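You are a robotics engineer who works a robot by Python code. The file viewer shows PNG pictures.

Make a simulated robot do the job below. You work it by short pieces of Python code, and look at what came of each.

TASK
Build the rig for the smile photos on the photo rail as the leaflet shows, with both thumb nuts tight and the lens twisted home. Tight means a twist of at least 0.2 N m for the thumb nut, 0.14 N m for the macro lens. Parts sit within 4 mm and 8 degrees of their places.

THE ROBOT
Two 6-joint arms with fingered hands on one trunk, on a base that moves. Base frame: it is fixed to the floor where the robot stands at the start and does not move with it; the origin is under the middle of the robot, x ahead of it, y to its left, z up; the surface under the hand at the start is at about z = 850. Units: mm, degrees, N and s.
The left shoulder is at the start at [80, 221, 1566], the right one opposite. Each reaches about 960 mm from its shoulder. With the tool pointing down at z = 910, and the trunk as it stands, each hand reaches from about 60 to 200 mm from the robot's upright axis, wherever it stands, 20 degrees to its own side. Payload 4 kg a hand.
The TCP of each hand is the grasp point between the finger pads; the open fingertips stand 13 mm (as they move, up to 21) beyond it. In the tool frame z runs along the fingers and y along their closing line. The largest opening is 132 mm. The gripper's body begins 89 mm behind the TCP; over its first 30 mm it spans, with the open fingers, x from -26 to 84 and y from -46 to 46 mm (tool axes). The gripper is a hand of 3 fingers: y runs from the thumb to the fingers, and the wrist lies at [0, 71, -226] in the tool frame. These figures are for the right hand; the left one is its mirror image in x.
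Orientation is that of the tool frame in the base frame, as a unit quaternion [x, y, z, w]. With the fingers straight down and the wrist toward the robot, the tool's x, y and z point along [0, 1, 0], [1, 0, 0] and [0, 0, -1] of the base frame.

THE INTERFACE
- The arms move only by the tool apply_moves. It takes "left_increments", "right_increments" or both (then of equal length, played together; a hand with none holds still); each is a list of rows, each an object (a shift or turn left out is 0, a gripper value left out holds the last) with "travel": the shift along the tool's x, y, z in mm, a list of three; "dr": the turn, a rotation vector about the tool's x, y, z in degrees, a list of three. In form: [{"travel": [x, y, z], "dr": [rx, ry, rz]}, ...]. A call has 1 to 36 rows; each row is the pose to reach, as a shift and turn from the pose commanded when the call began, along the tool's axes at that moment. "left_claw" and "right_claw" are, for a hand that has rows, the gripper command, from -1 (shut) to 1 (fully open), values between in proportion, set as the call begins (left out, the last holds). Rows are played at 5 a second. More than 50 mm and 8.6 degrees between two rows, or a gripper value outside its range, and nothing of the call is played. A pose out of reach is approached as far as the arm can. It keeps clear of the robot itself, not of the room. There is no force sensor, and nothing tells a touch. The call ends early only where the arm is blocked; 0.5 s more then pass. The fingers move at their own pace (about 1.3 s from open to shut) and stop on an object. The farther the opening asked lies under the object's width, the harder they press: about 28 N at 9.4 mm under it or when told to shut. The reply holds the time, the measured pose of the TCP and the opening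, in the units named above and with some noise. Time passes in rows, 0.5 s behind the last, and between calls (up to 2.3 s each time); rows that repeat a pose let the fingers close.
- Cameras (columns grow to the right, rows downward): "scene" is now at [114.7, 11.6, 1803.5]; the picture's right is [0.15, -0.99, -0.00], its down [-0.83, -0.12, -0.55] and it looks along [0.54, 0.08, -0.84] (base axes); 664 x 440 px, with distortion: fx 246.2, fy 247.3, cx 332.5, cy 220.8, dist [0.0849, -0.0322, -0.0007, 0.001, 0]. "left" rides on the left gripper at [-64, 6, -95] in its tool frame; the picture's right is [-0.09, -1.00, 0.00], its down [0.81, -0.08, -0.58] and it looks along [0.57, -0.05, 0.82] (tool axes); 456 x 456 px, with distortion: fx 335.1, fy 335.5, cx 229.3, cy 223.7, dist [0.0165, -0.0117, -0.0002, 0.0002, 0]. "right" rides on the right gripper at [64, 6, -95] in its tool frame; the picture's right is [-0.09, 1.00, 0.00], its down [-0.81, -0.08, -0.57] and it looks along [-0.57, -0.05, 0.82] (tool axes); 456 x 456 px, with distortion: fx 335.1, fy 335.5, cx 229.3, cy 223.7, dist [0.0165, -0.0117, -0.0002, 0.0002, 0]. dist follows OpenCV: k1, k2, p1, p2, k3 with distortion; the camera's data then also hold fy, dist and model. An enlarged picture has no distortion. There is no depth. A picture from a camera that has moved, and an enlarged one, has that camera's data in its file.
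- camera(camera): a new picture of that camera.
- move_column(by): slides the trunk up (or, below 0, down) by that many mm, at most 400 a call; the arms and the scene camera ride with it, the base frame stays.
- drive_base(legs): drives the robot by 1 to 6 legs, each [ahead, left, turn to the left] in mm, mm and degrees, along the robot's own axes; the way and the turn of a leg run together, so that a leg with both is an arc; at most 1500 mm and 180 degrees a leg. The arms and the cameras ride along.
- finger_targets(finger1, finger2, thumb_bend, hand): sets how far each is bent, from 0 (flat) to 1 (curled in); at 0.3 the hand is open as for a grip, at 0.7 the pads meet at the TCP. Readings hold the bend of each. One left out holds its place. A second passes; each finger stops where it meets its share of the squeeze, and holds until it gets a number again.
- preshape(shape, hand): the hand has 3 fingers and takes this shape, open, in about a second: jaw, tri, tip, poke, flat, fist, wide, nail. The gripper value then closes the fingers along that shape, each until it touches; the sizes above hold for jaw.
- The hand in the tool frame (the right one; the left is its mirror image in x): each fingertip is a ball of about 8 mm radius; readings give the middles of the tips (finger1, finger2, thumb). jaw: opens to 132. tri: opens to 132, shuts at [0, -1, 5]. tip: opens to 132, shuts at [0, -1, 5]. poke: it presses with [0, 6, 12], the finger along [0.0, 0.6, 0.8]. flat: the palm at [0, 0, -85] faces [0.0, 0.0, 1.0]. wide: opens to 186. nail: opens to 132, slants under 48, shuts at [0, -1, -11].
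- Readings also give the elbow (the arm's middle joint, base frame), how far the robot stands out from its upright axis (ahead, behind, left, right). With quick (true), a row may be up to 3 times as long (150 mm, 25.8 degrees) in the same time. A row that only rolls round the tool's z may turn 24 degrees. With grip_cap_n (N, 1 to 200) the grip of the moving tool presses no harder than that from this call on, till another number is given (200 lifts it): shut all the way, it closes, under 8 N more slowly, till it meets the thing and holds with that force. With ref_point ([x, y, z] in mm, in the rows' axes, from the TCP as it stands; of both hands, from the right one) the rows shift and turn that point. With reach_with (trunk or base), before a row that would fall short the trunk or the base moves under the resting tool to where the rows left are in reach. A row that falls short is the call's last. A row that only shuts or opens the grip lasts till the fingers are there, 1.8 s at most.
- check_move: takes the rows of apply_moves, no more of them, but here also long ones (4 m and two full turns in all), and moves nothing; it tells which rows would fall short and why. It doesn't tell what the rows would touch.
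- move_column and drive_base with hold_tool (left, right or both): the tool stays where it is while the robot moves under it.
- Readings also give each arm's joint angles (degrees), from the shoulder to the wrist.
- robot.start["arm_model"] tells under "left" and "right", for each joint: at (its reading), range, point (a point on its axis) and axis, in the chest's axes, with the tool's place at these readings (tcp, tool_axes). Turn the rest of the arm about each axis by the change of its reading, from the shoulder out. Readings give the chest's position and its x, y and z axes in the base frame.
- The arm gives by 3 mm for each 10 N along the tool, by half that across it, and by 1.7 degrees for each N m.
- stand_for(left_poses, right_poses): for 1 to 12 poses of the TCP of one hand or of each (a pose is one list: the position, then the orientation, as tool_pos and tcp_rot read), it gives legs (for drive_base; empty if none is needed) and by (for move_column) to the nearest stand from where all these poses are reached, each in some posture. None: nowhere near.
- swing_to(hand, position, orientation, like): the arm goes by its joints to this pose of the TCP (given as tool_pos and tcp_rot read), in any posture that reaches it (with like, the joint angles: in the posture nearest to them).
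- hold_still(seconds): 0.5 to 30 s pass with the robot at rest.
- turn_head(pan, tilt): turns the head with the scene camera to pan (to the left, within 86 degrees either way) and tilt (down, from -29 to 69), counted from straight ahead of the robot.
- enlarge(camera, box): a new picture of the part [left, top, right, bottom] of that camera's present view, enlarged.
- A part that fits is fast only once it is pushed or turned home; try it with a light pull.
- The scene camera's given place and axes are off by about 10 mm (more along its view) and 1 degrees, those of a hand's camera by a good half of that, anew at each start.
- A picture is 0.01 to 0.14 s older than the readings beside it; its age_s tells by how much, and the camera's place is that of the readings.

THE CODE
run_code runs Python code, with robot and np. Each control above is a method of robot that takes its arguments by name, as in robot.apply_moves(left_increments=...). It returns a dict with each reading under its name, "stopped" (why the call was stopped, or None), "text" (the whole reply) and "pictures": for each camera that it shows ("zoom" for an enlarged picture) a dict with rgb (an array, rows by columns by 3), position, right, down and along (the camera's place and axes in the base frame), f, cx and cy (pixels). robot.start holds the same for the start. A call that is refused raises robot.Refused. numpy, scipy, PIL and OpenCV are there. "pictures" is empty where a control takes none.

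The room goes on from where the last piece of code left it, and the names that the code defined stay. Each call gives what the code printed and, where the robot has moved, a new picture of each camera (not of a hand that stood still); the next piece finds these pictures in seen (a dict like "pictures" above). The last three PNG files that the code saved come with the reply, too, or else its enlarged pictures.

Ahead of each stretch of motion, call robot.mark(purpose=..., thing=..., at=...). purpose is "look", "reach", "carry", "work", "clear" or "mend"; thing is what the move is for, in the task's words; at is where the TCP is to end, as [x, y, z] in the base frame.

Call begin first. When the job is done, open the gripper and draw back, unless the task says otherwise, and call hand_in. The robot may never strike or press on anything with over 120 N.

Request:
begin()

```text
The code runs in /workdir/runs/start0.
time_s: 0.0
left_tool_pos: [727.8, 221.6, 1035.8]
left_tcp_rot: [0.685, 0.685, 0.175, 0.175]
left_gripper_width: 131.8
left_shape: jaw
left_bend: [0.3, 0.3, 0.3]
left_fingertips: [[-11.6, 74.1, 4.8], [12.4, 74.2, 5.2], [-0.4, -75.7, 3.7]]
left_joint angles: [0.0, 36.7, 0.0, 56.7, 0.0, -104.5, 0.0]
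left_elbow: [333.7, 220.1, 1288.6]
right_tool_pos: [631.5, -256.8, 984.8]
right_tcp_rot: [0.708, 0.707, -0.001, -0.001]
right_gripper_width: 131.8
right_shape: jaw
right_bend: [0.3, 0.3, 0.3]
right_fingertips: [[11.5, 73.7, 5.1], [-11.8, 73.6, 4.2], [-0.5, -74.6, 3.6]]
right_joint angles: [3.3, 45.9, 0.0, 30.4, -2.3, -116.1, -3.6]
right_elbow: [373.1, -239.2, 1334.4]
trunk travel left (down, up): [-818.0, 22.0]
robot x, y, heading: [0.2, -0.6, 0.0]
stands out: [807.0, 290.0, 292.0, 298.0]
chest position: [5.1, -0.9, 1565.3]
chest axes: [[1.0, 0.0, -0.0038], [0.0, 1.0, 0.0001], [0.0038, -0.0001, 1.0]]
head pan, tilt: [8.6, 56.5]
at 0 s; pictures: scene, right, left
```

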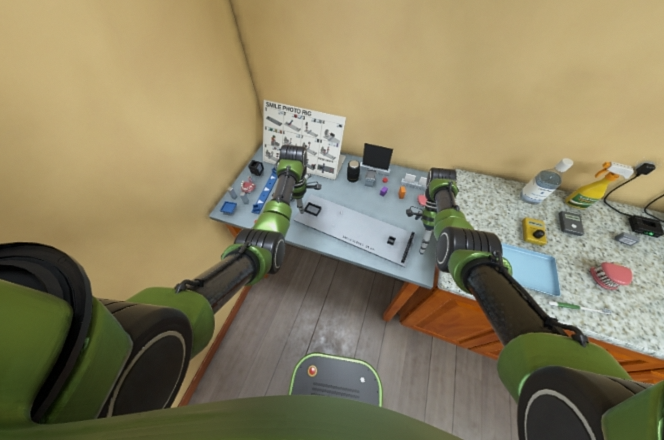

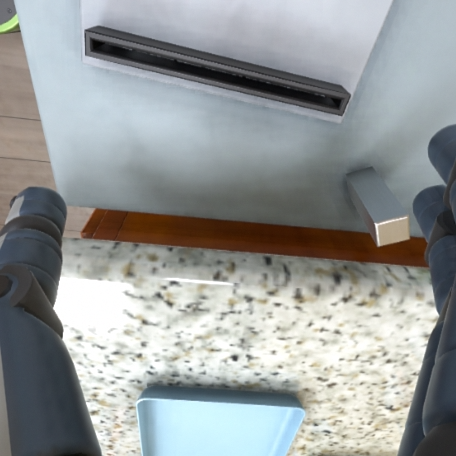

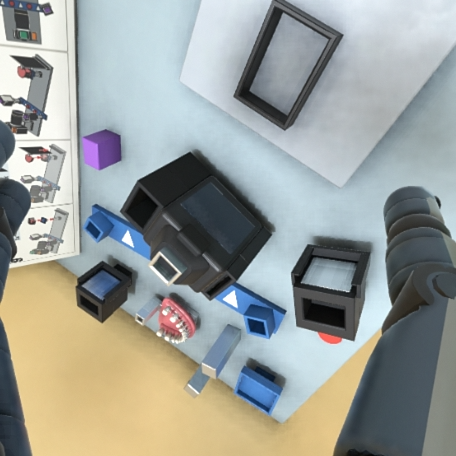

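```python
import numpy as np, cv2
from PIL import Image
print(robot.start.keys())
print(robot.start['arm_model'])
def zoom(cam, box, name=None):
    r = robot.enlarge(camera=cam, box=box)
    p = r['pictures']['zoom']
    if name: Image.fromarray(p['rgb']).save(name)
    return p
p=zoom('scene',[255,90,355,190],'a.png')
print({k:(v if k!='rgb' else v.shape) for k,v in p.items()})
p=zoom('scene',[200,140,340,250],'b.png')
p=zoom('scene',[320,140,460,280],'c.png')
```

```text
dict_keys(['stopped', 'text', 'time_s', 'left_tool_pos', 'left_tcp_rot', 'left_gripper_width', 'left_shape', 'left_bend', 'left_fingertips', 'left_joint angles', 'left_elbow', 'right_tool_pos', 'right_tcp_rot', 'right_gripper_width', 'right_shape', 'right_bend', 'right_fingertips', 'right_joint angles', 'right_elbow', 'trunk travel left (down, up)', 'robot x, y, heading', 'stands out', 'chest position', 'chest axes', 'head pan, tilt', 'pictures', 'arm_model'])
{'left': {'at': [0.0, 36.65, 0.0, 56.69, 0.0, -104.54, -0.01], 'range': [[-107.0, 107.0], [-66.0, 124.0], [0.0, 0.0], [2.0, 147.0], [-164.0, 164.0], [-115.0, 115.0], [-172.0, 172.0]], 'point': [[73.7, 221.0, 104.0], [74.1, 221.0, 0.4], [141.6, 221.0, -89.6], [329.5, 220.9, -276.8], [441.0, 220.9, -307.9], [673.2, 220.9, -293.5], [659.8, 220.9, -362.2]], 'axis': [[-0.0038, 0.0001, 1.0], [-0.0001, -1.0, 0.0001], [0.0, 0.0, 0.0], [-0.0001, -1.0, 0.0001], [-0.9981, 0.0, -0.062], [0.0, -1.0, 0.0], [0.1906, 0.0, 0.9817]], 'slides': [False, False, False, False, False, False, False], 'tcp': [720.8, 220.9, -525.1], 'tool_axes': [[0.0001, 1.0, 0.0], [0.8745, -0.0001, 0.485], [0.485, -0.0001, -0.8745]]}, 'right': {'at': [3.3, 45.87, 0.0, 30.41, -2.35, -116.07, -3.57], 'range': [[-107.0, 107.0], [-66.0, 124.0], [0.0, 0.0], [2.0, 147.0], [-164.0, 164.0], [-115.0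, 115.0], [-172.0, 172.0]], 'point': [[73.7, -220.7, 104.1], [74.1, -220.7, 0.4], [155.0, -225.3, -77.6], [370.1, -237.7, -232.3], [467.4, -243.3, -294.8], [693.2, -256.3, -349.1], [648.5, -256.3, -403.0]], 'axis': [[0.0038, -0.0001, -1.0], [-0.0576, -0.9983, -0.0001], [0.0, 0.0, 0.0], [-0.0576, -0.9983, -0.0001], [0.9707, -0.0559, -0.2337], [-0.0479, -0.9981, 0.0397], [-0.6381, 0.0, -0.77]], 'slides': [False, False, False, False, False, False, False], 'tcp': [623.9, -256.3, -575.2], 'tool_axes': [[0.0001, 1.0, 0.0], [1.0, -0.0001, 0.0061], [0.0061, 0.0, -1.0]]}}
{'position': array([ 114.7,   11.6, 1803.5]), 'right': array([ 1.490e-01, -9.888e-01, -7.000e-04]), 'down': array([-0.827 , -0.1243, -0.5483]), 'along': array([ 0.5421,  0.0823, -0.8363]), 'f': 1117.7, 'cx': 455.4, 'cy': 578.3, 'age_s': 0.02, 'rgb': (441, 664, 3)}
at 0 s; pictures: a.png, b.png, c.png
```

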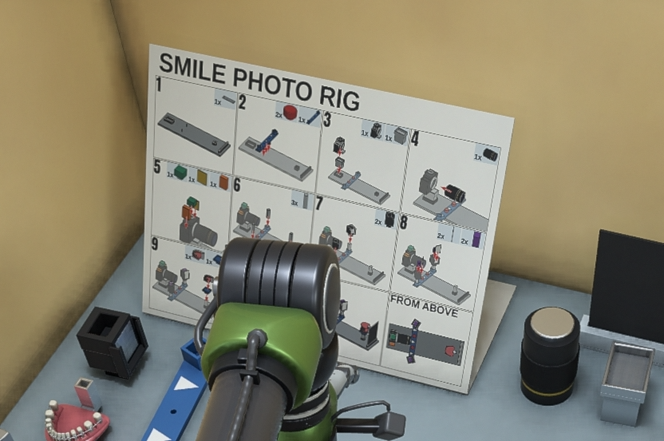

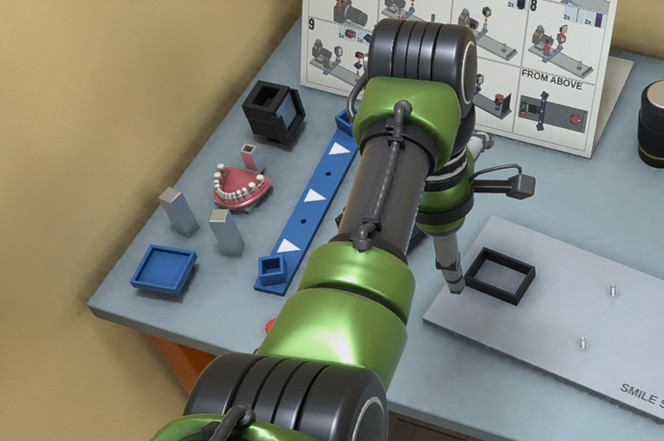

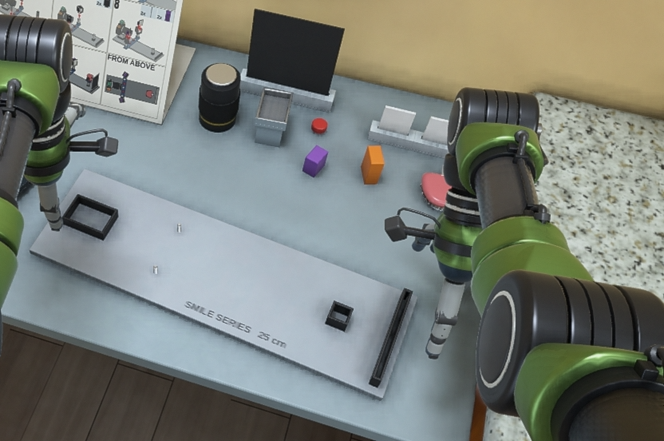

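```python
p=zoom('scene',[262,105,312,140],'a.png')
im=Image.fromarray(p['rgb']); print(im.size)
p=zoom('scene',[300,110,350,150],'b.png')
p=zoom('left',[0,0,130,280],'c.png')
print(p['rgb'].shape)
```

```text
(664, 441)
(456, 456, 3)
at 0 s; pictures: a.png, b.png, c.png
```

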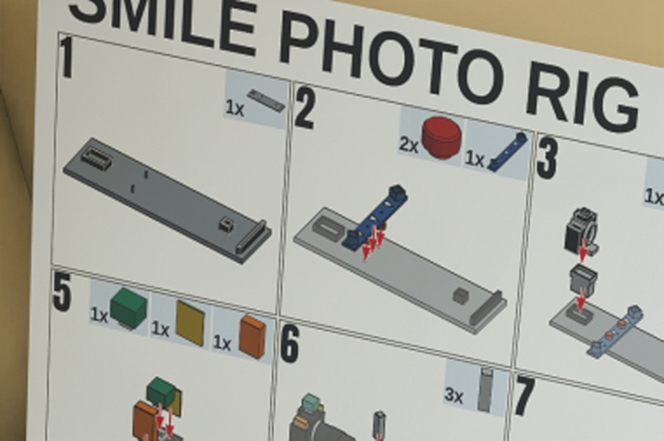

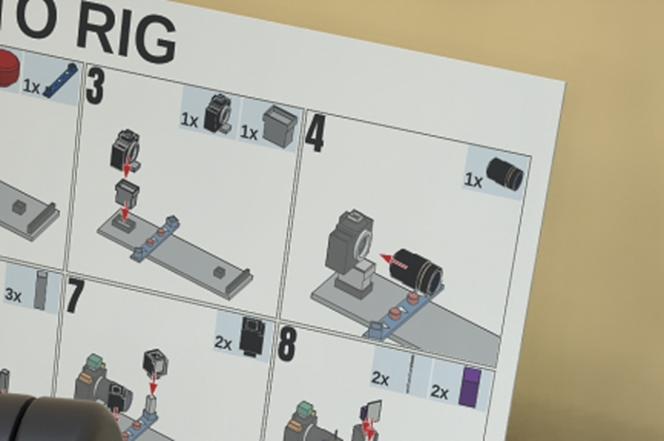

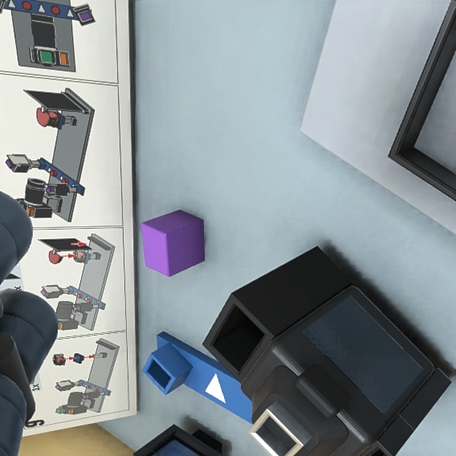

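```python
p=zoom('scene',[262,122,302,157],'a.png')
p=zoom('scene',[300,130,345,162],'b.png')
p=zoom('scene',[300,150,345,182],'c.png')
```

```text
at 0 s; pictures: a.png, b.png, c.png
```

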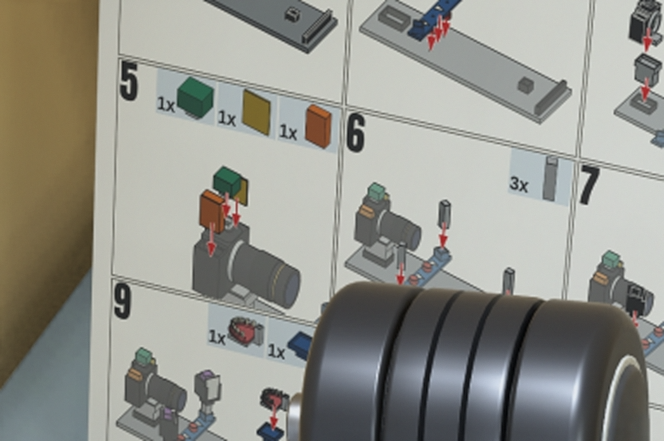

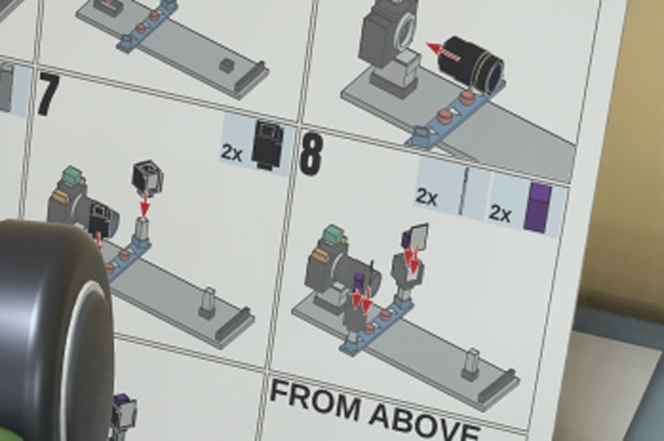

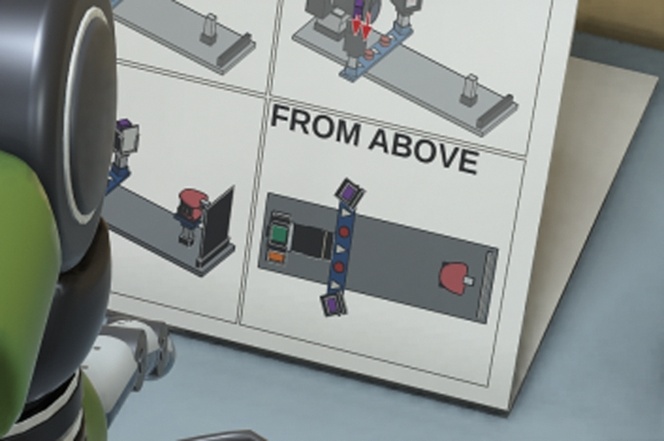

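```python
p=zoom('left',[0,130,90,270],'a.png')
p=zoom('left',[0,0,90,140],'b.png')
p=zoom('left',[70,130,400,440],'c.png')
```

```text
at 0 s; pictures: a.png, b.png, c.png
```

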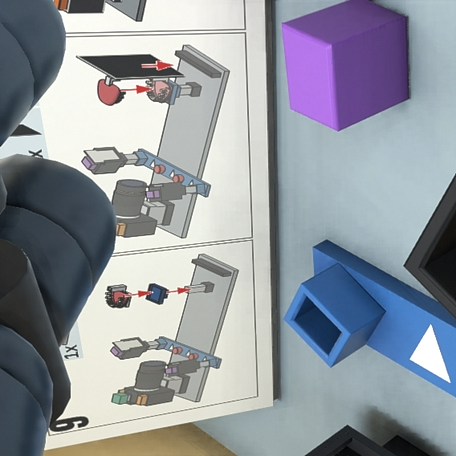

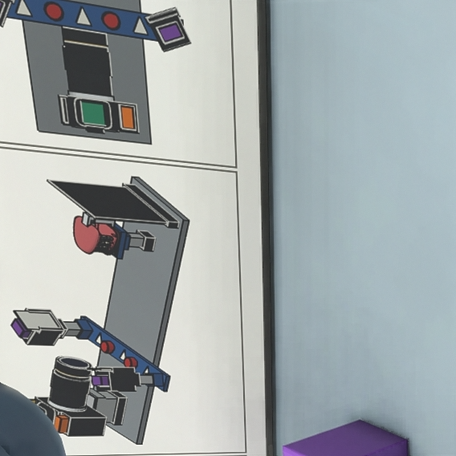

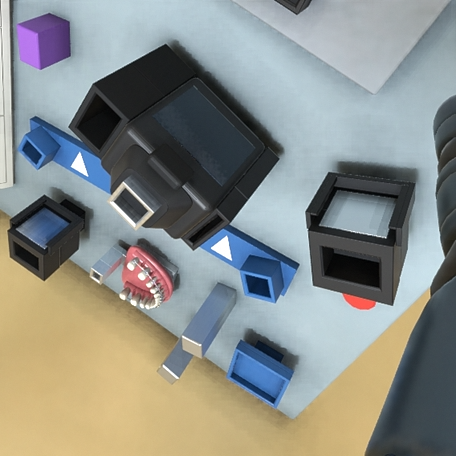

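```python
from scipy.spatial.transform import Rotation as R
import pickle, os
S=robot.start
print({k:(v if k!='rgb' else v.shape) for k,v in S['pictures']['scene'].items()})
print({k:(v if k!='rgb' else v.shape) for k,v in S['pictures']['left'].items()})
def ray(p,u,v):
    if 'dist' in p and p['dist'] is not None:
        K=np.array([[p['f'],0,p['cx']],[0,p.get('fy',p['f']),p['cy']],[0,0,1.]])
        x,y=cv2.undistortPoints(np.array([[[u,v]]],float),K,np.array(p['dist'],float))[0,0]
    else:
        x=(u-p['cx'])/p['f']; y=(v-p['cy'])/p.get('fy',p['f'])
    d=x*np.array(p['right'])+y*np.array(p['down'])+np.array(p['along'])
    return np.array(p['position'],float), d/np.linalg.norm(d)
def onz(p,u,v,z):
    o,d=ray(p,u,v); return o+d*(z-o[2])/d[2]
def proj(p,P):
    P=np.atleast_2d(np.array(P,float))-np.array(p['position'])
    c=np.stack([P@np.array(p['right']),P@np.array(p['down']),P@np.array(p['along'])],1)
    if 'dist' in p and p['dist'] is not None:
        K=np.array([[p['f'],0,p['cx']],[0,p.get('fy',p['f']),p['cy']],[0,0,1.]])
        return cv2.projectPoints(c,np.zeros(3),np.zeros(3),K,np.array(p['dist'],float))[0][:,0]
    return np.stack([p['cx']+p['f']*c[:,0]/c[:,2],p['cy']+p.get('fy',p['f'])*c[:,1]/c[:,2]],1)
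def tri(*obs):
    A=np.zeros((3,3));b=np.zeros(3);rs=[]
    for p,u,v in obs:
        o,d=ray(p,u,v);M=np.eye(3)-np.outer(d,d);A+=M;b+=M@o;rs.append((o,M))
    X=np.linalg.solve(A,b)
    return X,[round(float(np.linalg.norm(M@(X-o))),1) for o,M in rs]
np.set_printoptions(precision=1,suppress=True,linewidth=160)
P0=S['pictures']
zb=zoom('scene',[200,140,340,250]); zc=zoom('scene',[320,140,460,280])
for n,(p,u,v) in dict(tabNL=(zb,88,305),railNL=(zb,423,318),railFL=(zb,494,217),bar1=(zb,270,270),bar2=(zb,345,122),tray=(zb,163,270),
   railFL2=(zc,85,171),railNL2=(zc,30,250),railNR=(zc,383,395),railFR=(zc,418,291),stud1=(zc,180,233),stud2=(zc,156,274),lens=(zc,218,115),riser=(zc,270,135),nut=(zc,319,128),pur=(zc,315,168),orange=(zc,372,178),back=(zc,288,97),tabNR=(zc,470,440)).items():
    print(n,onz(p,u,v,850 if 'rail' not in n else 860))
pl=P0['left']; pr=P0['right']
print('left cam',pl['position'],'right cam',pr['position'])
for n,(u,v) in dict(rFL=(181,79),rNL=(341,186),pur=(112,150),tabNL=(283,423)).items(): print(n,onz(pl,u,v,860 if n[0]=='r' else 850))
print(tri((pl,181,79),(zb,494,217)),tri((pl,341,186),(zb,423,318)),tri((pl,283,423),(zb,88,305)))
print(tri((pr,82,57),(zc,383,395)),tri((pr,342,117),(zc,418,291)))
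```

```text
{'position': array([ 114.7,   11.6, 1803.5]), 'right': array([ 1.490e-01, -9.888e-01, -7.000e-04]), 'down': array([-0.827 , -0.1243, -0.5483]), 'along': array([ 0.5421,  0.0823, -0.8363]), 'f': 246.2, 'cx': 332.5, 'cy': 220.8, 'fy': 247.3, 'dist': array([ 0.0849, -0.0322, -0.0007,  0.001 ,  0.    ]), 'model': 'radial', 'age_s': 0.02, 'rgb': (440, 664, 3)}
{'position': array([ 687.7,  156.1, 1122. ]), 'right': array([-0.8744, -0.0931, -0.4762]), 'down': array([-0.3422,  0.814 ,  0.4693]), 'along': array([ 0.344 ,  0.5733, -0.7437]), 'f': 335.1, 'cx': 229.3, 'cy': 223.7, 'fy': 335.5, 'dist': array([ 0.0165, -0.0117, -0.0002,  0.0002,  0.    ]), 'model': 'radial', 'age_s': 0.019, 'rgb': (456, 456, 3)}
tabNL [672.5 671.8 850. ]
railNL [706.2 281.4 860. ]
railFL [862.7 230.5 860. ]
bar1 [752.1 479.4 850. ]
bar2 [999.4 458.4 850. ]
tray [733.2 604.8 850. ]
railFL2 [861.7 231.4 860. ]
railNL2 [706.  281.1 860. ]
railNR [ 555.1 -220.5  860. ]
railFR [ 719.5 -270.4  860. ]
stud1 [774.7  71.5 850. ]
stud2 [698.9  96.1 850. ]
lens [1018.3   40.5  850. ]
riser [987.2 -47.1 850. ]
nut [1014.2 -124.8  850. ]
pur [ 929.  -121.5  850. ]
orange [ 922.  -209.7  850. ]
back [1076.2  -71.1  850. ]
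tabNR [ 514.7 -330.6  850. ]
left cam [ 687.7  156.1 1122. ] right cam [ 637.1 -194.6 1079.8]
rFL [872.  226.8 860. ]
rNL [712.8 279.9 860. ]
pur [977.3 327.  850. ]
tabNL [688.8 678.  850. ]
(array([943.5, 254.2, 758.2]), [0.1, 0.1]) (array([713.8, 285.1, 848.1]), [0.4, 0.4]) (array([684.1, 682.3, 842.3]), [6.7, 6.7])
(array([ 550.6, -218.7,  869.6]), [0.5, 0.5]) (array([ 689.8, -255.7,  905.7]), [1.0, 1.0])
at 0 s; pictures: 014_zoom.png, 015_zoom.png
```

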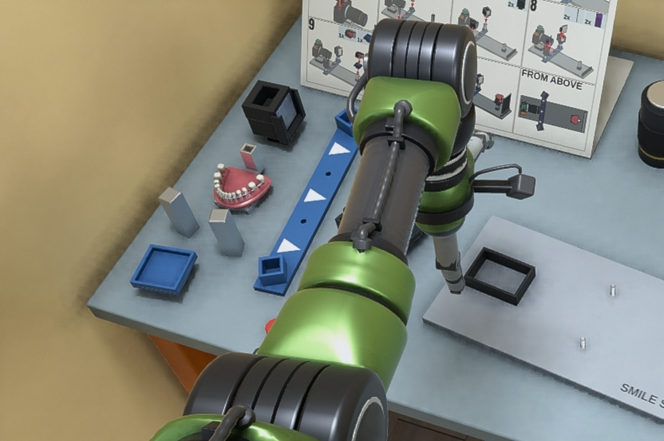

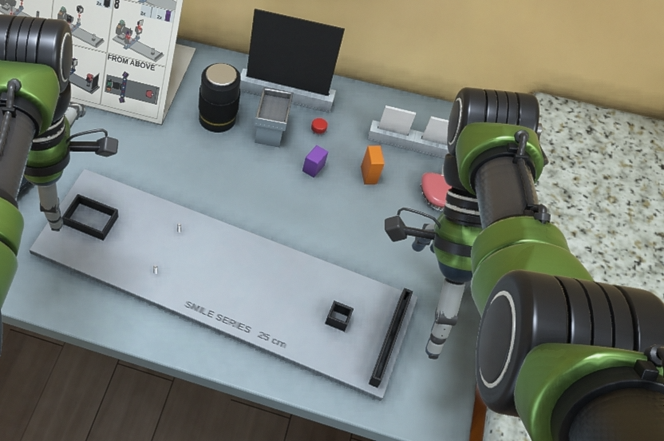

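```python
ps=P0['scene']
for n,(u,v,z) in dict(NL=(209,215,850),e1=(300,246,850),e2=(400,277,850),NR=(432,288,850),FR=(456,172,850),FL=(262,145,850),basefront=(335,353,300),basefront0=(335,353,150),leg=(385,318,0),leg2=(392,320,0),wallfoot=(250,290,0),wallfoot2=(183,400,0),cab=(410,323,0),cab2=(500,360,0)).items():
    print(n,onz(ps,u,v,z))
AM=S['arm_model']
def rotm(a,deg): return R.from_rotvec(np.array(a)/np.linalg.norm(a)*np.radians(deg)).as_matrix()
def fk(hand,q,full=False):
    m=AM[hand];T=np.eye(4);pts=[]
    for i in range(7):
        a=np.array(m['axis'][i]);p=np.array(m['point'][i])
        pts.append(T[:3,:3]@p+T[:3,3])
        if np.linalg.norm(a)<.5: continue
        Rm=rotm(a,q[i]-m['at'][i]);Ti=np.eye(4);Ti[:3,:3]=Rm;Ti[:3,3]=p-Rm@p;T=T@Ti
    pos=T[:3,:3]@np.array(m['tcp'])+T[:3,3];Rt=T[:3,:3]@np.array(m['tool_axes']).T
    return (pos,Rt,pts) if full else (pos,Rt)
for h in ['left','right']:
    pos,Rt,pts=fk(h,[0,0,0,0,0,0,0],True);print(h,pos,np.round(Rt,2).tolist(),np.array(pts))
zoom('scene',[200,230,480,420],'a.png')
```

```text
NL [679.3 674.8 850. ]
e1 [583.3 225.4 850. ]
e2 [ 508.5 -200.9  850. ]
NR [ 483.6 -321.3  850. ]
FR [1125.2 -482.3  850. ]
FL [1181.5  579.8  850. ]
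basefront [261.9  21.7 300. ]
basefront0 [276.6  22.7 150. ]
leg [ 549.9 -286.5    0. ]
leg2 [ 544.7 -333.8    0. ]
wallfoot [597.6 696.5   0. ]
wallfoot2 [-60.3 858.4   0. ]
cab [ 545.3 -453.5    0. ]
cab2 [ 422.2 -988.5   -0. ]
left [ 168.5  220.9 -934.5] [[0.0, 0.76, 0.65], [1.0, -0.0, -0.0], [0.0, 0.65, -0.76]] [[  73.7  221.   104. ]
 [  74.1  221.     0.4]
 [  74.5  221.  -112.1]
 [ 113.5  220.9 -374.5]
 [  76.   220.9 -484. ]
 [  76.8  220.9 -716.6]
 [  77.   220.9 -786.6]]
right [ 168.5 -220.7 -934.5] [[0.0, 0.76, 0.65], [1.0, -0.0, -0.0], [0.0, 0.65, -0.76]] [[  73.7 -220.7  104.1]
 [  74.1 -220.7    0.4]
 [  74.5 -220.7 -112.1]
 [ 113.5 -220.7 -374.4]
 [  75.9 -220.7 -483.9]
 [  76.8 -220.7 -716.5]
 [  77.  -220.7 -786.6]]
at 0 s; pictures: a.png
```

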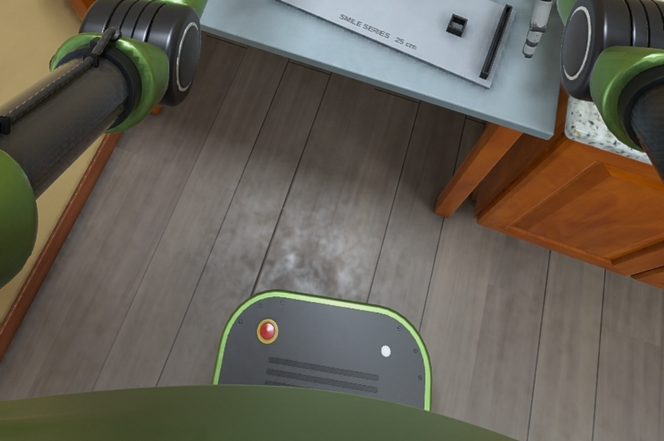

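```python
import time
def mkik(hand):
    pos,Rt,pts=fk(hand,[0]*7,True)
    m=AM[hand]
    # axes at zero
    T=np.eye(3);ax=[]
    for i in range(7):
        a=np.array(m['axis'][i]);ax.append(T@a)
        if np.linalg.norm(a)>.5: T=T@rotm(a,-m['at'][i])
    return dict(pos=pos,Rt=Rt,pts=pts,ax=ax,wt=Rt.T@(pts[5]-pos))
K={h:mkik(h) for h in ['left','right']}
for h in K: print(h,np.round(K[h]['ax'],2).tolist(),K[h]['wt'])
def ik_chest(hand,pos,Rt):
    k=K[hand];W=pos+Rt@k['wt'];sh=k['pts'][1];el=k['pts'][3];wr=k['pts'][5]
    d=W-sh;az=np.degrees(np.arctan2(d[1],d[0]));s1=np.sign(k['ax'][0][2])
    r=np.hypot(d[0],d[1]);z=d[2]
    a=(el-sh)[[0,2]];b=(wr-el)[[0,2]];la=np.linalg.norm(a);lb=np.linalg.norm(b)
    aa=np.arctan2(a[0],-a[1]);ab=np.arctan2(b[0],-b[1])
    D=np.hypot(r,z);c=(D*D-la*la-lb*lb)/(2*la*lb)
    if abs(c)>1: return []
    e=np.arccos(c);q4=np.degrees(e-(ab-aa))
    q2=np.degrees(np.arctan2(r,-z)-np.arctan2(lb*np.sin(e),la+lb*np.cos(e))-aa)
    q1=az*s1
    R3=rotm(k['ax'][0],q1)@rotm(k['ax'][1],q2)@rotm(k['ax'][3],q4)
    M=R3.T@Rt@k['Rt'].T
    z1,y1,z2=R.from_matrix(M).as_euler('ZYZ',degrees=True)
    out=[]
    for A,B,C in [(z1,y1,z2),(z1+180,-y1,z2+180)]:
        w=lambda x:(x+180)%360-180
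        out.append(np.array([q1,q2,0,q4,w(A*np.sign(k['ax'][4][2])),B*np.sign(k['ax'][5][1]),w(C*np.sign(k['ax'][6][2]))]))
    return out
def margin(hand,q):
    rg=np.array(AM[hand]['range']);i=[0,1,3,4,5,6]
    return float(np.min(np.minimum(q-rg[:,0],rg[:,1]-q)[i]))
def ik(hand,pos,Rt,chest=None):
    cp,cR=chest if chest is not None else (np.array(ST['chest position']),np.array(ST['chest axes']).T)
    return ik_chest(hand,cR.T@(np.array(pos)-cp),cR.T@Rt)
ST=dict(S)
for h in K:
    print(ik(h,S[h+'_tool_pos'],R.from_quat(S[h+'_tcp_rot']).as_matrix()),S[h+'_joint angles'])
for i in range(4):
    r=robot.camera(camera='left'); print(r.keys() if i==0 else '',r.get('left_tool_pos'),r.get('left_tcp_rot'),r['pictures']['left']['position'],r.get('robot x, y, heading'))
print(r['text'])
```

```text
left [[-0.0, 0.0, 1.0], [-0.0, -1.0, 0.0], [0.0, 0.0, 0.0], [-0.0, -1.0, 0.0], [-0.0, 0.0, 1.0], [-0.0, -1.0, 0.0], [-0.0, 0.0, 1.0]] [  -0.    70.7 -225.6]
right [[0.0, -0.0, -1.0], [-0.0, -1.0, 0.0], [0.0, 0.0, 0.0], [-0.0, -1.0, 0.0], [0.0, -0.0, -1.0], [-0.0, -1.0, 0.0], [0.0, -0.0, -1.0]] [   0.    70.7 -225.7]
[array([   0.1,   37.7,    0. ,   54.7,   -0. , -103.7,   -0.1]), array([  0.1,  37.7,   0. ,  54.7, 180. , 103.7, 179.9])] [0.0, 36.7, 0.0, 56.7, 0.0, -104.5, 0.0]
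[array([   3.2,   50.1,    0. ,   21.6,   -2.2, -111.8,   -3.2]), array([  3.2,  50.1,   0. ,  21.6, 177.8, 111.8, 176.8])] [3.3, 45.9, 0.0, 30.4, -2.3, -116.1, -3.6]
dict_keys(['stopped', 'text', 'taken', 'pictures']) None None [ 687.7  156.1 1122. ] None
 None None [ 687.7  156.1 1122. ] None
 None None [ 687.7  156.1 1122. ] None
 None None [ 687.7  156.1 1122. ] None
taken
at 0 s; pictures: none, as the robot has not moved
```

```python
from scipy.spatial.transform import Slerp
from scipy.interpolate import PchipInterpolator, CubicSpline
def meas(h,r=None):
    r=r or ST; return np.array(r[h+'_tool_pos'],float),R.from_quat(r[h+'_tcp_rot']).as_matrix()
CMD={h:meas(h) for h in ['left','right']}
def down(psi):
    # tool z straight down, tool y (thumb->fingers) at azimuth psi
    y=np.array([np.cos(np.radians(psi)),np.sin(np.radians(psi)),0]);z=np.array([0,0,-1.]);return np.stack([np.cross(y,z),y,z],1)
def Rz(d): return rotm([0,0,1],d)
def ang(A,B): return np.degrees(np.linalg.norm(R.from_matrix(A.T@B).as_rotvec()))
def path(start,wps,v=42,w=7.5,blend=35,ease=True,n=None):
    """poses along start->wps with rounded corners; v mm/row, w deg/row"""
    P=[start]+[(np.array(p,float),Q) for p,Q in wps]
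    L=[max(np.linalg.norm(b[0]-a[0])/v,ang(a[1],b[1])/w,1e-6) for a,b in zip(P,P[1:])]
    s=np.r_[0,np.cumsum(L)]
    sl=Slerp(s,R.from_matrix([p[1] for p in P]));pp=np.array([p[0] for p in P])
    def lin(t): return np.array([np.interp(t,s,pp[:,k]) for k in range(3)])
    def at(t):
        t=min(max(t,0),s[-1])
        for i in range(1,len(P)-1):
            la=np.linalg.norm(pp[i]-pp[i-1]);lb=np.linalg.norm(pp[i+1]-pp[i])
            if la<1e-3 or lb<1e-3 or blend<=0: continue
            ta=min(blend/la,.45)*L[i-1];tb=min(blend/lb,.45)*L[i]
            if s[i]-ta<t<s[i]+tb:
                u=(t-(s[i]-ta))/(ta+tb)
                return (1-u)**2*lin(s[i]-ta)+2*u*(1-u)*pp[i]+u*u*lin(s[i]+tb),sl(t).as_matrix()
        return lin(t),sl(t).as_matrix()
    T=s[-1]
    N=n or max(1,int(np.ceil(T+(1.5 if ease and T>1.5 else 0)-1e-6)))
    wts=np.ones(N)
    if ease and N>=4: wts[0]=.5;wts[-1]=.35;wts[-2]=.75
    elif ease and N==3: wts[-1]=.55
    ts=np.cumsum(wts)/wts.sum()*T
    return [at(t) for t in ts]
def rows_of(h,poses,base=None):
    p0,R0=base or CMD[h]
    return [dict(travel=[float(x) for x in R0.T@(p-p0)],dr=[float(x) for x in np.degrees(R.from_matrix(R0.T@Q).as_rotvec())]) for p,Q in poses]
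def qpath(h,poses,chest=None,q0=None):
    q=np.array(ST[h+'_joint angles']) if q0 is None else q0;out=[]
    for p,Q in poses:
        s=ik(h,p,Q,chest)
        if not s: out.append(None);continue
        q=min(s,key=lambda x:np.abs(x-q).sum());out.append(q)
    return out
def chk(h,poses,chest=None,q0=None,verbose=False):
    qs=qpath(h,poses,chest,q0)
    if any(q is None for q in qs): print(h,'OUT OF REACH rows',[i for i,q in enumerate(qs) if q is None]);return False
    m=[margin(h,q) for q in qs];st=np.abs(np.diff(np.array(qs),axis=0)).max() if len(qs)>1 else 0
    print(h,'rows',len(qs),'min margin %.0f at %d'%(min(m),np.argmin(m)),'max step %.0f'%st,'end q',qs[-1])
    if verbose: print(np.array(qs))
    return min(m)>0
LOG=[]
def upd(r):
    global ST
    for k,v in r.items():
        if k not in('pictures',): ST[k]=v
    LOG.append({k:v for k,v in r.items() if k!='pictures'})
    if r.get('stopped'): print('STOPPED:',r['stopped'])
    return r
def rep(h):
    p,Q=meas(h);c,C=CMD[h]
    print(h,'pos',p,'err',p-c,'rot err',np.round(np.degrees(R.from_matrix(Q@C.T).as_rotvec()),2).tolist(),'w',ST[h+'_gripper_width'],'t',ST['time_s'])
def play(left=None,right=None,lc=None,rc=None,quiet=False,**kw):
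    n=max(len(left or []),len(right or []))
    seq={h:list(x)+[x[-1]]*(n-len(x)) for h,x in (('left',left),('right',right)) if x}
    i=0;nch=int(np.ceil(n/36));sz=int(np.ceil(n/nch))
    while i<n:
        a=dict(kw)
        for h in seq: a[h+'_increments']=rows_of(h,seq[h][i:i+sz])
        if i==0:
            if lc is not None:a['left_claw']=float(lc)
            if rc is not None:a['right_claw']=float(rc)
        r=upd(robot.apply_moves(**a))
        for h in seq: CMD[h]=seq[h][min(i+sz,n)-1]
        i+=sz
        if r.get('stopped'): print(r['text']);break
    if not quiet:
        for h in seq: rep(h)
    return r
pl_=path(CMD['left'],[((600,240,1100),down(-25)@rotm([1,0,0],10)),((310,350,1120),down(-80))])
pr_=path(CMD['right'],[((600,-260,1030),down(18)),((310,-350,1120),down(80))])
print(np.round(CMD['left'][1],2),np.round(down(0)@rotm([1,0,0],-29),2))
chk('left',pl_,verbose=True);chk('right',pr_,verbose=True)
print(robot.check_move(left_increments=rows_of('left',pl_))['text']);print(robot.check_move(right_increments=rows_of('right',pr_))['text'])
```

```text
[[ 0.   0.9  0.5]
 [ 1.   0.   0. ]
 [ 0.   0.5 -0.9]] [[ 0.   0.9  0.5]
 [ 1.   0.   0. ]
 [ 0.   0.5 -0.9]]
left rows 16 min margin -28 at 7 max step 14 end q [  13.9  -14.6    0.   137.3  -44.  -111.9 -114.8]
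[[   0.1   38.     0.    55.2   -1.1 -107.4   -2.1]
 [   0.    38.8    0.    55.8   -3.7 -114.4   -6.3]
 [  -0.2   39.6    0.    55.9   -6.8 -120.8  -11. ]
 [  -0.6   40.4    0.    55.8  -10.6 -126.6  -16.2]
 [  -1.    40.9    0.    55.5  -15.2 -131.8  -22. ]
 [  -1.6   40.6    0.    56.6  -21.  -137.1  -29.2]
 [  -2.    39.3    0.    58.6  -28.5 -141.7  -38.1]
 [  -2.    33.1    0.    70.2  -36.9 -142.5  -51.2]
 [  -1.4   25.6    0.    83.3  -44.6 -141.6  -64.8]
 [  -0.5   18.8    0.    94.6  -49.7 -139.1  -76.3]
 [   0.7   12.2    0.   104.7  -52.4 -135.5  -85.8]
 [   2.4    5.8    0.   113.9  -53.  -131.   -93.9]
 [   4.8   -0.7    0.   122.3  -51.7 -125.9 -100.9]
 [   8.3   -7.3    0.   129.9  -48.8 -119.8 -107.4]
 [  11.8  -12.3    0.   135.1  -45.7 -114.6 -112.4]
 [  13.9  -14.6    0.   137.3  -44.  -111.9 -114.8]]
right rows 13 min margin -19 at 4 max step 13 end q [  13.6  -14.7    0.   137.4  -44.  -112.1 -114.7]
[[   2.9   44.8    0.    33.4   -4.6 -118.1   -7. ]
 [   2.3   39.1    0.    46.8   -9.9 -124.9  -15.4]
 [   1.9   34.1    0.    58.4  -15.9 -129.8  -25.2]
 [   1.9   28.6    0.    69.4  -22.6 -132.7  -36.2]
 [   2.3   22.6    0.    80.5  -29.6 -134.2  -48.2]
 [   2.8   17.1    0.    90.4  -35.8 -133.9  -59.9]
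 [   3.5   11.8    0.    99.4  -40.8 -132.4  -70.8]
 [   4.5    6.7    0.   107.8  -44.3 -129.9  -80.8]
 [   5.7    1.6    0.   115.7  -46.5 -126.6  -90. ]
 [   7.5   -3.6    0.   123.2  -47.1 -122.7  -98.3]
 [   9.8   -8.8    0.   130.2  -46.4 -118.  -106.2]
 [  12.2  -12.8    0.   135.1  -45.  -114.1 -111.9]
 [  13.6  -14.7    0.   137.4  -44.  -112.1 -114.7]]
left hand would fall short: row 3, 4, 5, 6, 7, 8, 9, 10, 11, 12, 13, 14, 15, 16 (row 3: joint 5 at its end (1 is at the shoulder); short by 21.0 mm and 7.0 degrees; another posture of the arm reaches the last pose; with reach_with the robot looks for a place from which the rows are in reach)
left fingertips at the last pose, as now bent (base frame): [[310.0, 274.0, 1115.0], [334.0, 278.0, 1115.0], [296.0, 423.0, 1116.0]]
right hand would fall short: row 1, 2, 3, 4, 5, 6, 7, 8, 9, 10, 11, 12, 13 (row 1: joint 5 at its end (1 is at the shoulder); short by 10.0 mm and 3.0 degrees; another posture of the arm reaches the last pose; with reach_with the robot looks for a place from which the rows are in reach)
right fingertips at the last pose, as now bent (base frame): [[308.0, -275.0, 1117.0], [332.0, -279.0, 1117.0], [294.0, -424.0, 1118.0]]
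at 0 s; pictures: scene
```

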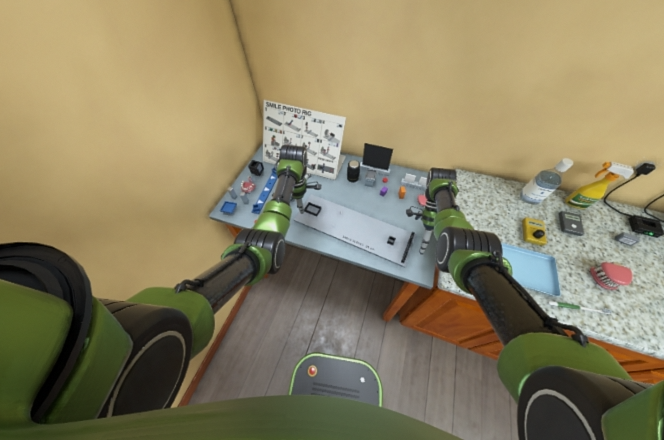

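```python
def chest_now(): return np.array(ST['chest position']),np.array(ST['chest axes']).T
def fkw(h,q,chest=None,full=False):
    cp,cR=chest or chest_now();p,Q,pts=fk(h,q,True)
    return (cp+cR@p,cR@Q,[cp+cR@x for x in pts]) if full else (cp+cR@p,cR@Q)
def bestq(h,pose,chest=None,near=None):
    s=ik(h,pose[0],pose[1],chest)
    if not s: return None
    if near is not None: return min(s,key=lambda x:np.abs(x-near).sum())
    return max(s,key=lambda x:margin(h,x)-(20 if x[5]>0 else 0))
def resample(dense,v=44,w=7.8,ease=True,n=None,slow=None):
    L=np.array([max(np.linalg.norm(b[0]-a[0])/v,ang(a[1],b[1])/w,1e-7) for a,b in zip(dense,dense[1:])])
    s=np.r_[0,np.cumsum(L)];T=s[-1]
    N=n or max(1,int(np.ceil(T+(1.5 if ease and T>1.5 else 0)-1e-6)))
    wts=np.ones(N)
    if ease and N>=4: wts[0]=.5;wts[-1]=.35;wts[-2]=.75
    elif ease and N==3: wts[-1]=.55
    ts=np.minimum(np.cumsum(wts)/wts.sum()*T,T)
    sl=Slerp(s,R.from_matrix([p[1] for p in dense]));pp=np.array([p[0] for p in dense])
    return [(np.array([np.interp(t,s,pp[:,k]) for k in range(3)]),sl(t).as_matrix()) for t in ts]
def jdense(h,a,b,chest=None,qa=None,m=40):
    qa=bestq(h,a,chest,near=np.array(ST[h+'_joint angles']) if qa is None else qa);qb=bestq(h,b,chest)
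    return [a]+[fkw(h,qa+(qb-qa)*t,chest) for t in np.linspace(0,1,m)[1:-1]]+[b]
gl=(np.array([320,350,1075.]),down(-85));gr=(np.array([320,-350,1075.]),down(85))
def withpos(d,pts,blend=0):
    pass
dl=jdense('left',CMD['left'],gl);dr_=jdense('right',CMD['right'],gr)
pl_=resample(dl);pr_=resample(dr_,n=len(pl_))
print(np.array([p[0] for p in pl_]));print(np.array([p[0] for p in pr_]))
chk('left',pl_);chk('right',pr_)
print(robot.check_move(left_increments=rows_of('left',pl_))['text']);print(robot.check_move(right_increments=rows_of('right',pr_))['text'])
```

```text
[[ 721.   227.  1032.1]
 [ 704.4  237.5 1025.7]
 [ 683.8  247.9 1020.5]
 [ 659.3  258.3 1016.6]
 [ 631.   268.7 1014.2]
 [ 599.2  279.2 1013.5]
 [ 564.1  290.  1014.7]
 [ 526.   301.  1018.3]
 [ 485.4  312.  1024.4]
 [ 444.3  322.6 1033.2]
 [ 403.7  332.5 1044.4]
 [ 363.6  341.7 1057.9]
 [ 334.   348.  1069.5]
 [ 320.   350.  1075. ]]
[[ 632.6 -260.   977.9]
 [ 631.1 -266.6  966.5]
 [ 624.4 -273.3  958.4]
 [ 612.5 -280.1  953.8]
 [ 595.2 -287.3  952.7]
 [ 572.5 -294.7  955.2]
 [ 544.4 -302.6  961.8]
 [ 511.3 -311.   972.5]
 [ 473.4 -319.8  987.7]
 [ 434.7 -328.3 1006.2]
 [ 396.9 -336.1 1026.8]
 [ 360.  -343.4 1049.1]
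 [ 332.8 -348.4 1066.8]
 [ 320.  -350.  1075. ]]
left rows 14 min margin 11 at 0 max step 9 end q [  13.5  -17.1    0.   131.1  -40.9 -102.8 -111.9]
right rows 14 min margin 4 at 0 max step 10 end q [  13.2  -17.1    0.   131.2  -41.  -103.  -111.7]
every row is in reach
left fingertips at the last pose, as now bent (base frame): [[314.0, 274.0, 1070.0], [338.0, 277.0, 1070.0], [313.0, 424.0, 1071.0]]
every row is in reach
right fingertips at the last pose, as now bent (base frame): [[311.0, -275.0, 1072.0], [335.0, -277.0, 1072.0], [311.0, -425.0, 1073.0]]
at 0 s; pictures: scene
```

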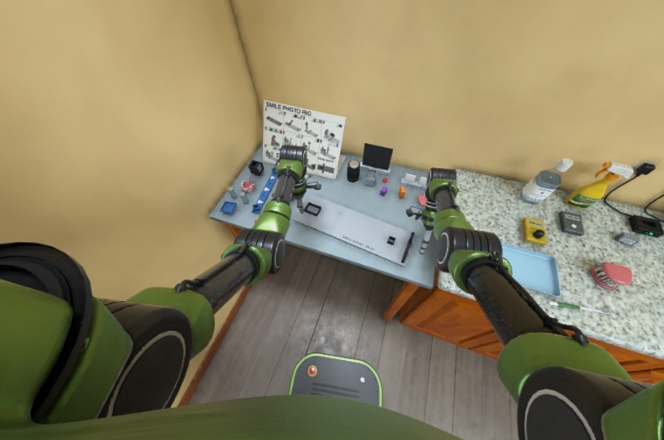

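```python
def nodip(d,zmin):
    return [(np.array([p[0],p[1],max(p[2],zmin)]),Q) for p,Q in d]
pl_=resample(nodip(dl,CMD['left'][0][2]));pr_=resample(nodip(dr_,CMD['right'][0][2]-8),n=len(pl_))
chk('left',pl_);chk('right',pr_)
t1=robot.check_move(left_increments=rows_of('left',pl_))['text'];t2=robot.check_move(right_increments=rows_of('right',pr_))['text']
print(t1,t2)
if 'every row' in t1 and 'every row' in t2:
    robot.mark(purpose='look',thing='leaflet and parts',at=[320,350,1075])
    r=play(left=pl_,right=pr_)
    print(r['text'])
```

```text
left rows 14 min margin 8 at 4 max step 9 end q [  13.5  -17.1    0.   131.1  -40.9 -102.8 -111.9]
right rows 14 min margin 1 at 2 max step 12 end q [  13.2  -17.1    0.   131.2  -41.  -103.  -111.7]
every row is in reach
left fingertips at the last pose, as now bent (base frame): [[314.0, 274.0, 1070.0], [338.0, 277.0, 1070.0], [313.0, 424.0, 1071.0]] every row is in reach
right fingertips at the last pose, as now bent (base frame): [[311.0, -275.0, 1072.0], [335.0, -277.0, 1072.0], [311.0, -425.0, 1073.0]]
left pos [ 318.   348.5 1076. ] err [-2.  -1.5  1. ] rot err [0.01, -0.23, -0.07] w 131.8 t 3.4
right pos [ 317.  -351.1 1077.4] err [-3.  -1.1  2.4] rot err [-0.0, -0.0, 0.07] w 131.8 t 3.4
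time_s: 3.4
left_tool_pos: [318.0, 348.5, 1076.0]
left_tcp_rot: [0.999, 0.043, 0.002, 0.0]
left_gripper_width: 131.8
left_shape: jaw
left_bend: [0.3, 0.3, 0.3]
left_fingertips: [[-11.6, 74.1, 4.8], [12.4, 74.2, 5.2], [-0.4, -75.7, 3.7]]
left_joint angles: [13.5, -17.7, 0.0, 131.9, -40.7, -102.9, -112.0]
left_elbow: [2.5, 203.3, 1196.7]
right_tool_pos: [317.0, -351.1, 1077.4]
right_tcp_rot: [0.043, 0.999, 0.0, 0.0]
right_gripper_width: 131.8
right_shape: jaw
right_bend: [0.3, 0.3, 0.3]
right_fingertips: [[11.5, 73.7, 5.1], [-11.8, 73.6, 4.2], [-0.5, -74.6, 3.6]]
right_joint angles: [13.8, -17.6, 0.0, 132.0, -40.7, -102.9, -112.5]
right_elbow: [4.8, -205.2, 1194.2]
left joints allow a turn about the tool's z of: [40.0, -10.0]
right joints allow a turn about the tool's z of: [10.0, -40.0]
trunk travel left (down, up): [-818.0, 22.0]
robot x, y, heading: [0.2, -0.6, 0.0]
stands out: [378.0, 290.0, 437.0, 438.0]
chest position: [1.2, 1.0, 1566.0]
chest axes: [[1.0, 0.0, -0.0006], [0.0, 1.0, 0.0], [0.0006, 0.0, 1.0]]
head pan, tilt: [8.6, 56.5]
at 3 s; pictures: scene, right, left
```

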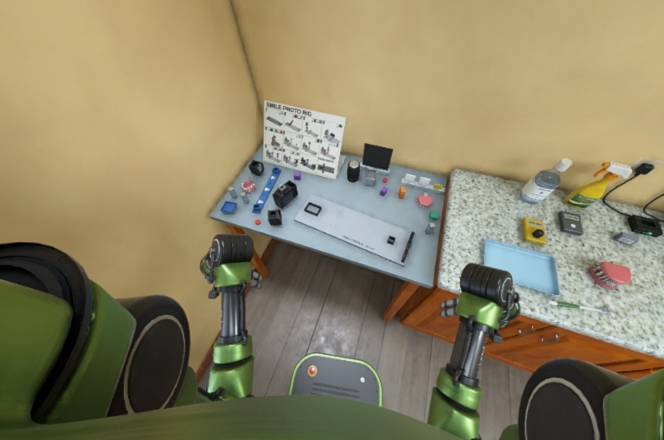

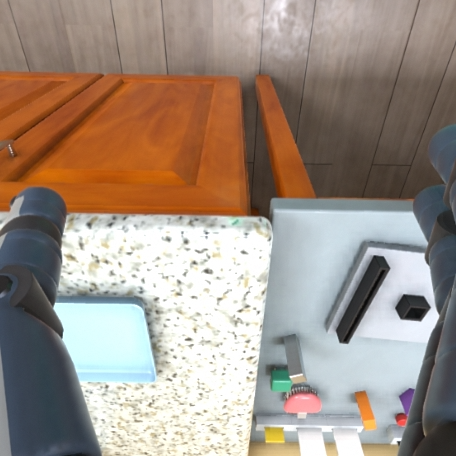

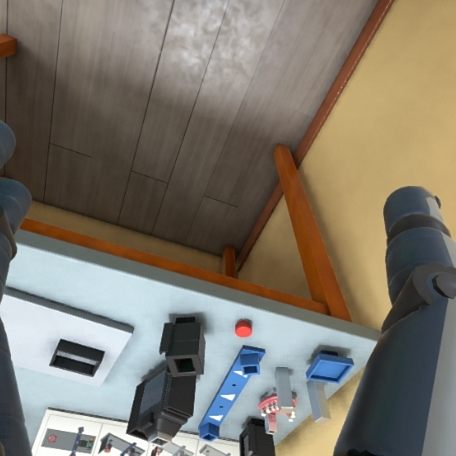

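```python
V={}
def Z(key,cam,box,save=True):
    p=robot.enlarge(camera=cam,box=[float(b) for b in box])['pictures']['zoom'];V[key]=p
    if save: Image.fromarray(p['rgb']).save(key+'.png')
    return p
Z('s1L','scene',[212,155,312,232]);Z('s1R','scene',[340,140,450,240]);Z('s1M','scene',[290,190,420,270])
```

```text
at 3 s; pictures: s1L.png, s1R.png, s1M.png
```

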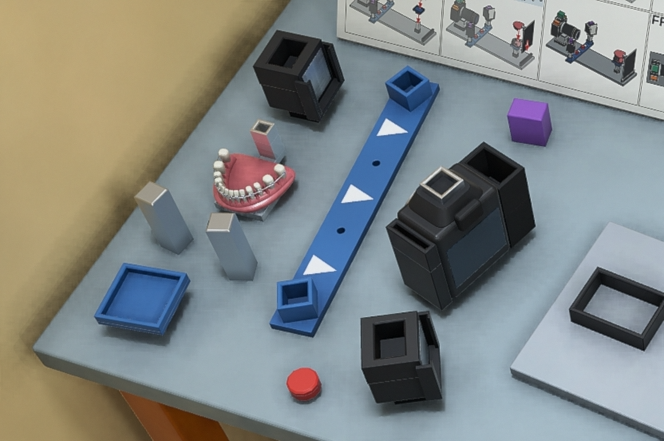

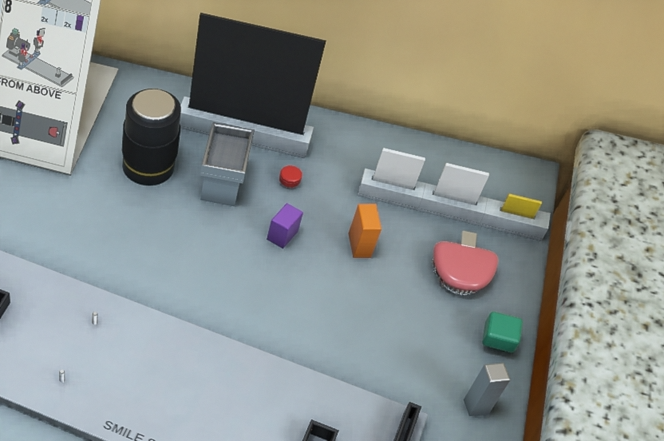

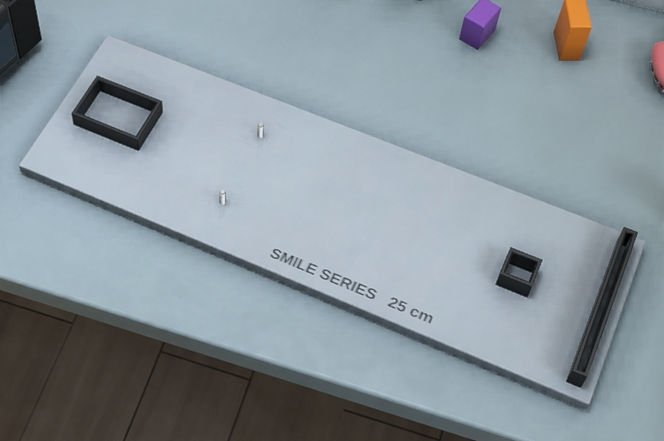

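```python
Z('l1','left',[120,290,360,456]);Z('r1','right',[250,320,420,456]);Z('s1F','scene',[262,135,345,182])
```

```text
at 3 s; pictures: l1.png, r1.png, s1F.png
```

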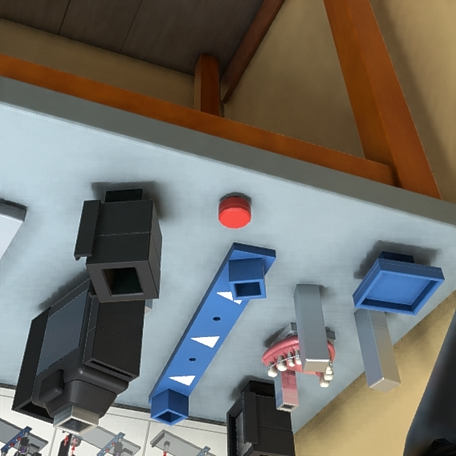

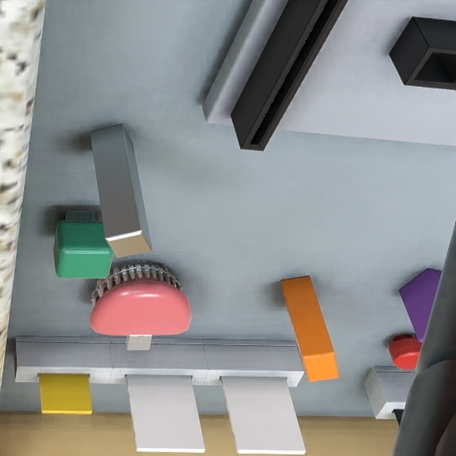

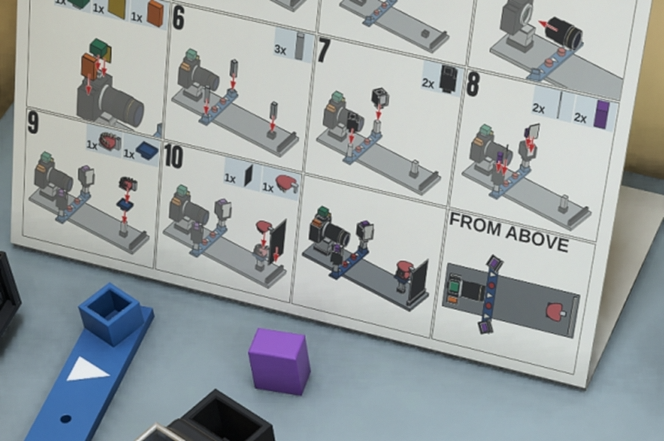

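```python
sL,sR,sM,l1,r1=V['s1L'],V['s1R'],V['s1M'],V['l1'],V['r1']
print('nutL',tri((sL,303,381),(l1,235,214)))
print('postA top',tri((sL,220,222),(l1,315,366)))
print('postB top',tri((sL,149,192),(l1,384,386)))
print('flashN top',tri((sL,388,338),(l1,123,282)))
print('shoe',tri((sL,441,182),(l1,76,423)))
print('bar sockN',tri((sL,295,293),(l1,247,289)),'F',tri((sL,407,81),(l1,170,418)))
print('bar holes',tri((sL,341,230),(l1,216,318)),tri((sL,376,163),(l1,193,358)))
print('jaw socket',tri((sL,262,127),(l1,288,406)))
print('postC top',tri((sR,497,373),(r1,128,245)))
print('orange top',tri((sR,368,217),(r1,321,368)))
print('green top',tri((sR,505,326),(r1,83,263)))
print('yellow TL',tri((sR,508,194),(r1,92,413)),tri((sR,542,202),(r1,41,413)))
print('white1',tri((sR,383,149),(r1,306,453)),tri((sR,425,157),(r1,238,453)))
print('white2',tri((sR,445,164),(r1,205,451)),tri((sR,489,173),(r1,137,451)))
print('jaw tab',tri((sR,469,233),(r1,139,349)))
print('slot end',tri((sM,630,229),(r1,251,149)))
for n,(p,u,v,z) in dict(backTL=(sR,200,14,1000),backBL=(sR,189,108,875),backBR=(sR,305,132,875),lens=(sR,148,168,850),riser=(sR,219,200,850),nutR=(sR,290,178,860),purR=(sR,283,232,855),purL=(sL,530,135,850),flashF=(sL,305,105,850),tray=(sL,142,295,875),jaw=(sL,255,190,880),
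  leafL=(V['s1F'],12,246,850),leafR=(V['s1F'],584,388,850),sock=(sM,118,112,880),stud1=(sM,261,136,862),stud2=(sM,224,204,862),msock=(sM,522,266,885)).items(): print(n,onz(p,u,v,z))
```

```text
nutL (array([671.6, 439.1, 852.3]), [5.5, 5.5])
postA top (array([775.6, 526.6, 912. ]), [5.0, 5.0])
postB top (array([798.2, 595. , 911.8]), [5.3, 5.3])
flashN top (array([679.7, 357.7, 916.3]), [6.3, 6.3])
shoe (array([800.4, 340.1, 960.8]), [6.9, 6.9])
bar sockN (array([742.7, 463.8, 871. ]), [5.5, 5.5]) F (array([982.6, 435.1, 876.7]), [6.8, 6.8])
bar holes (array([825. , 453.9, 853. ]), [6.5, 6.5]) (array([903. , 445.6, 853. ]), [6.9, 6.9])
jaw socket (array([898. , 538.2, 891.4]), [6.0, 6.0])
postC top (array([ 746.1, -327.4,  893.4]), [1.0, 1.0])
orange top (array([ 942.2, -207. ,  880.6]), [0.0, 0.0])
green top (array([ 837.4, -355.7,  850.9]), [1.0, 1.0])
yellow TL (array([1010. , -366.2,  869.9]), [0.3, 0.3]) (array([1004.1, -403.6,  869.4]), [0.5, 0.5])
white1 (array([1028.7, -219.2,  899.4]), [0.6, 0.6]) (array([1025.5, -266.4,  897.3]), [0.4, 0.4])
white2 (array([1019.5, -289.1,  896.3]), [0.3, 0.3]) (array([1014.2, -337.4,  895.2]), [0.3, 0.3])
jaw tab (array([ 962.8, -325.8,  849.7]), [0.7, 0.7])
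slot end (array([ 716.4, -253.5,  863.5]), [2.9, 2.9])
backTL [1103.3    3.3 1000. ]
backBL [1087.2    1.7  875. ]
backBR [1068. -136.  875.]
lens [1007.5   40.6  850. ]
riser [970.2 -45.2 850. ]
nutR [1006.9 -123.2  860. ]
purR [ 929.  -118.9  855. ]
purL [962.4 326.5 850. ]
flashF [968.  539.3 850. ]
tray [721.8 590.2 875. ]
jaw [839.  533.7 880. ]
leafL [1054.8  535.3  850. ]
leafR [983.9 130.4 850. ]
sock [764.  201.9 880. ]
stud1 [769.6  72.1 862. ]
stud2 [692.6  94.6 862. ]
msock [ 655.2 -160.3  885. ]
at 3 s; pictures: none, as the robot has not moved
```

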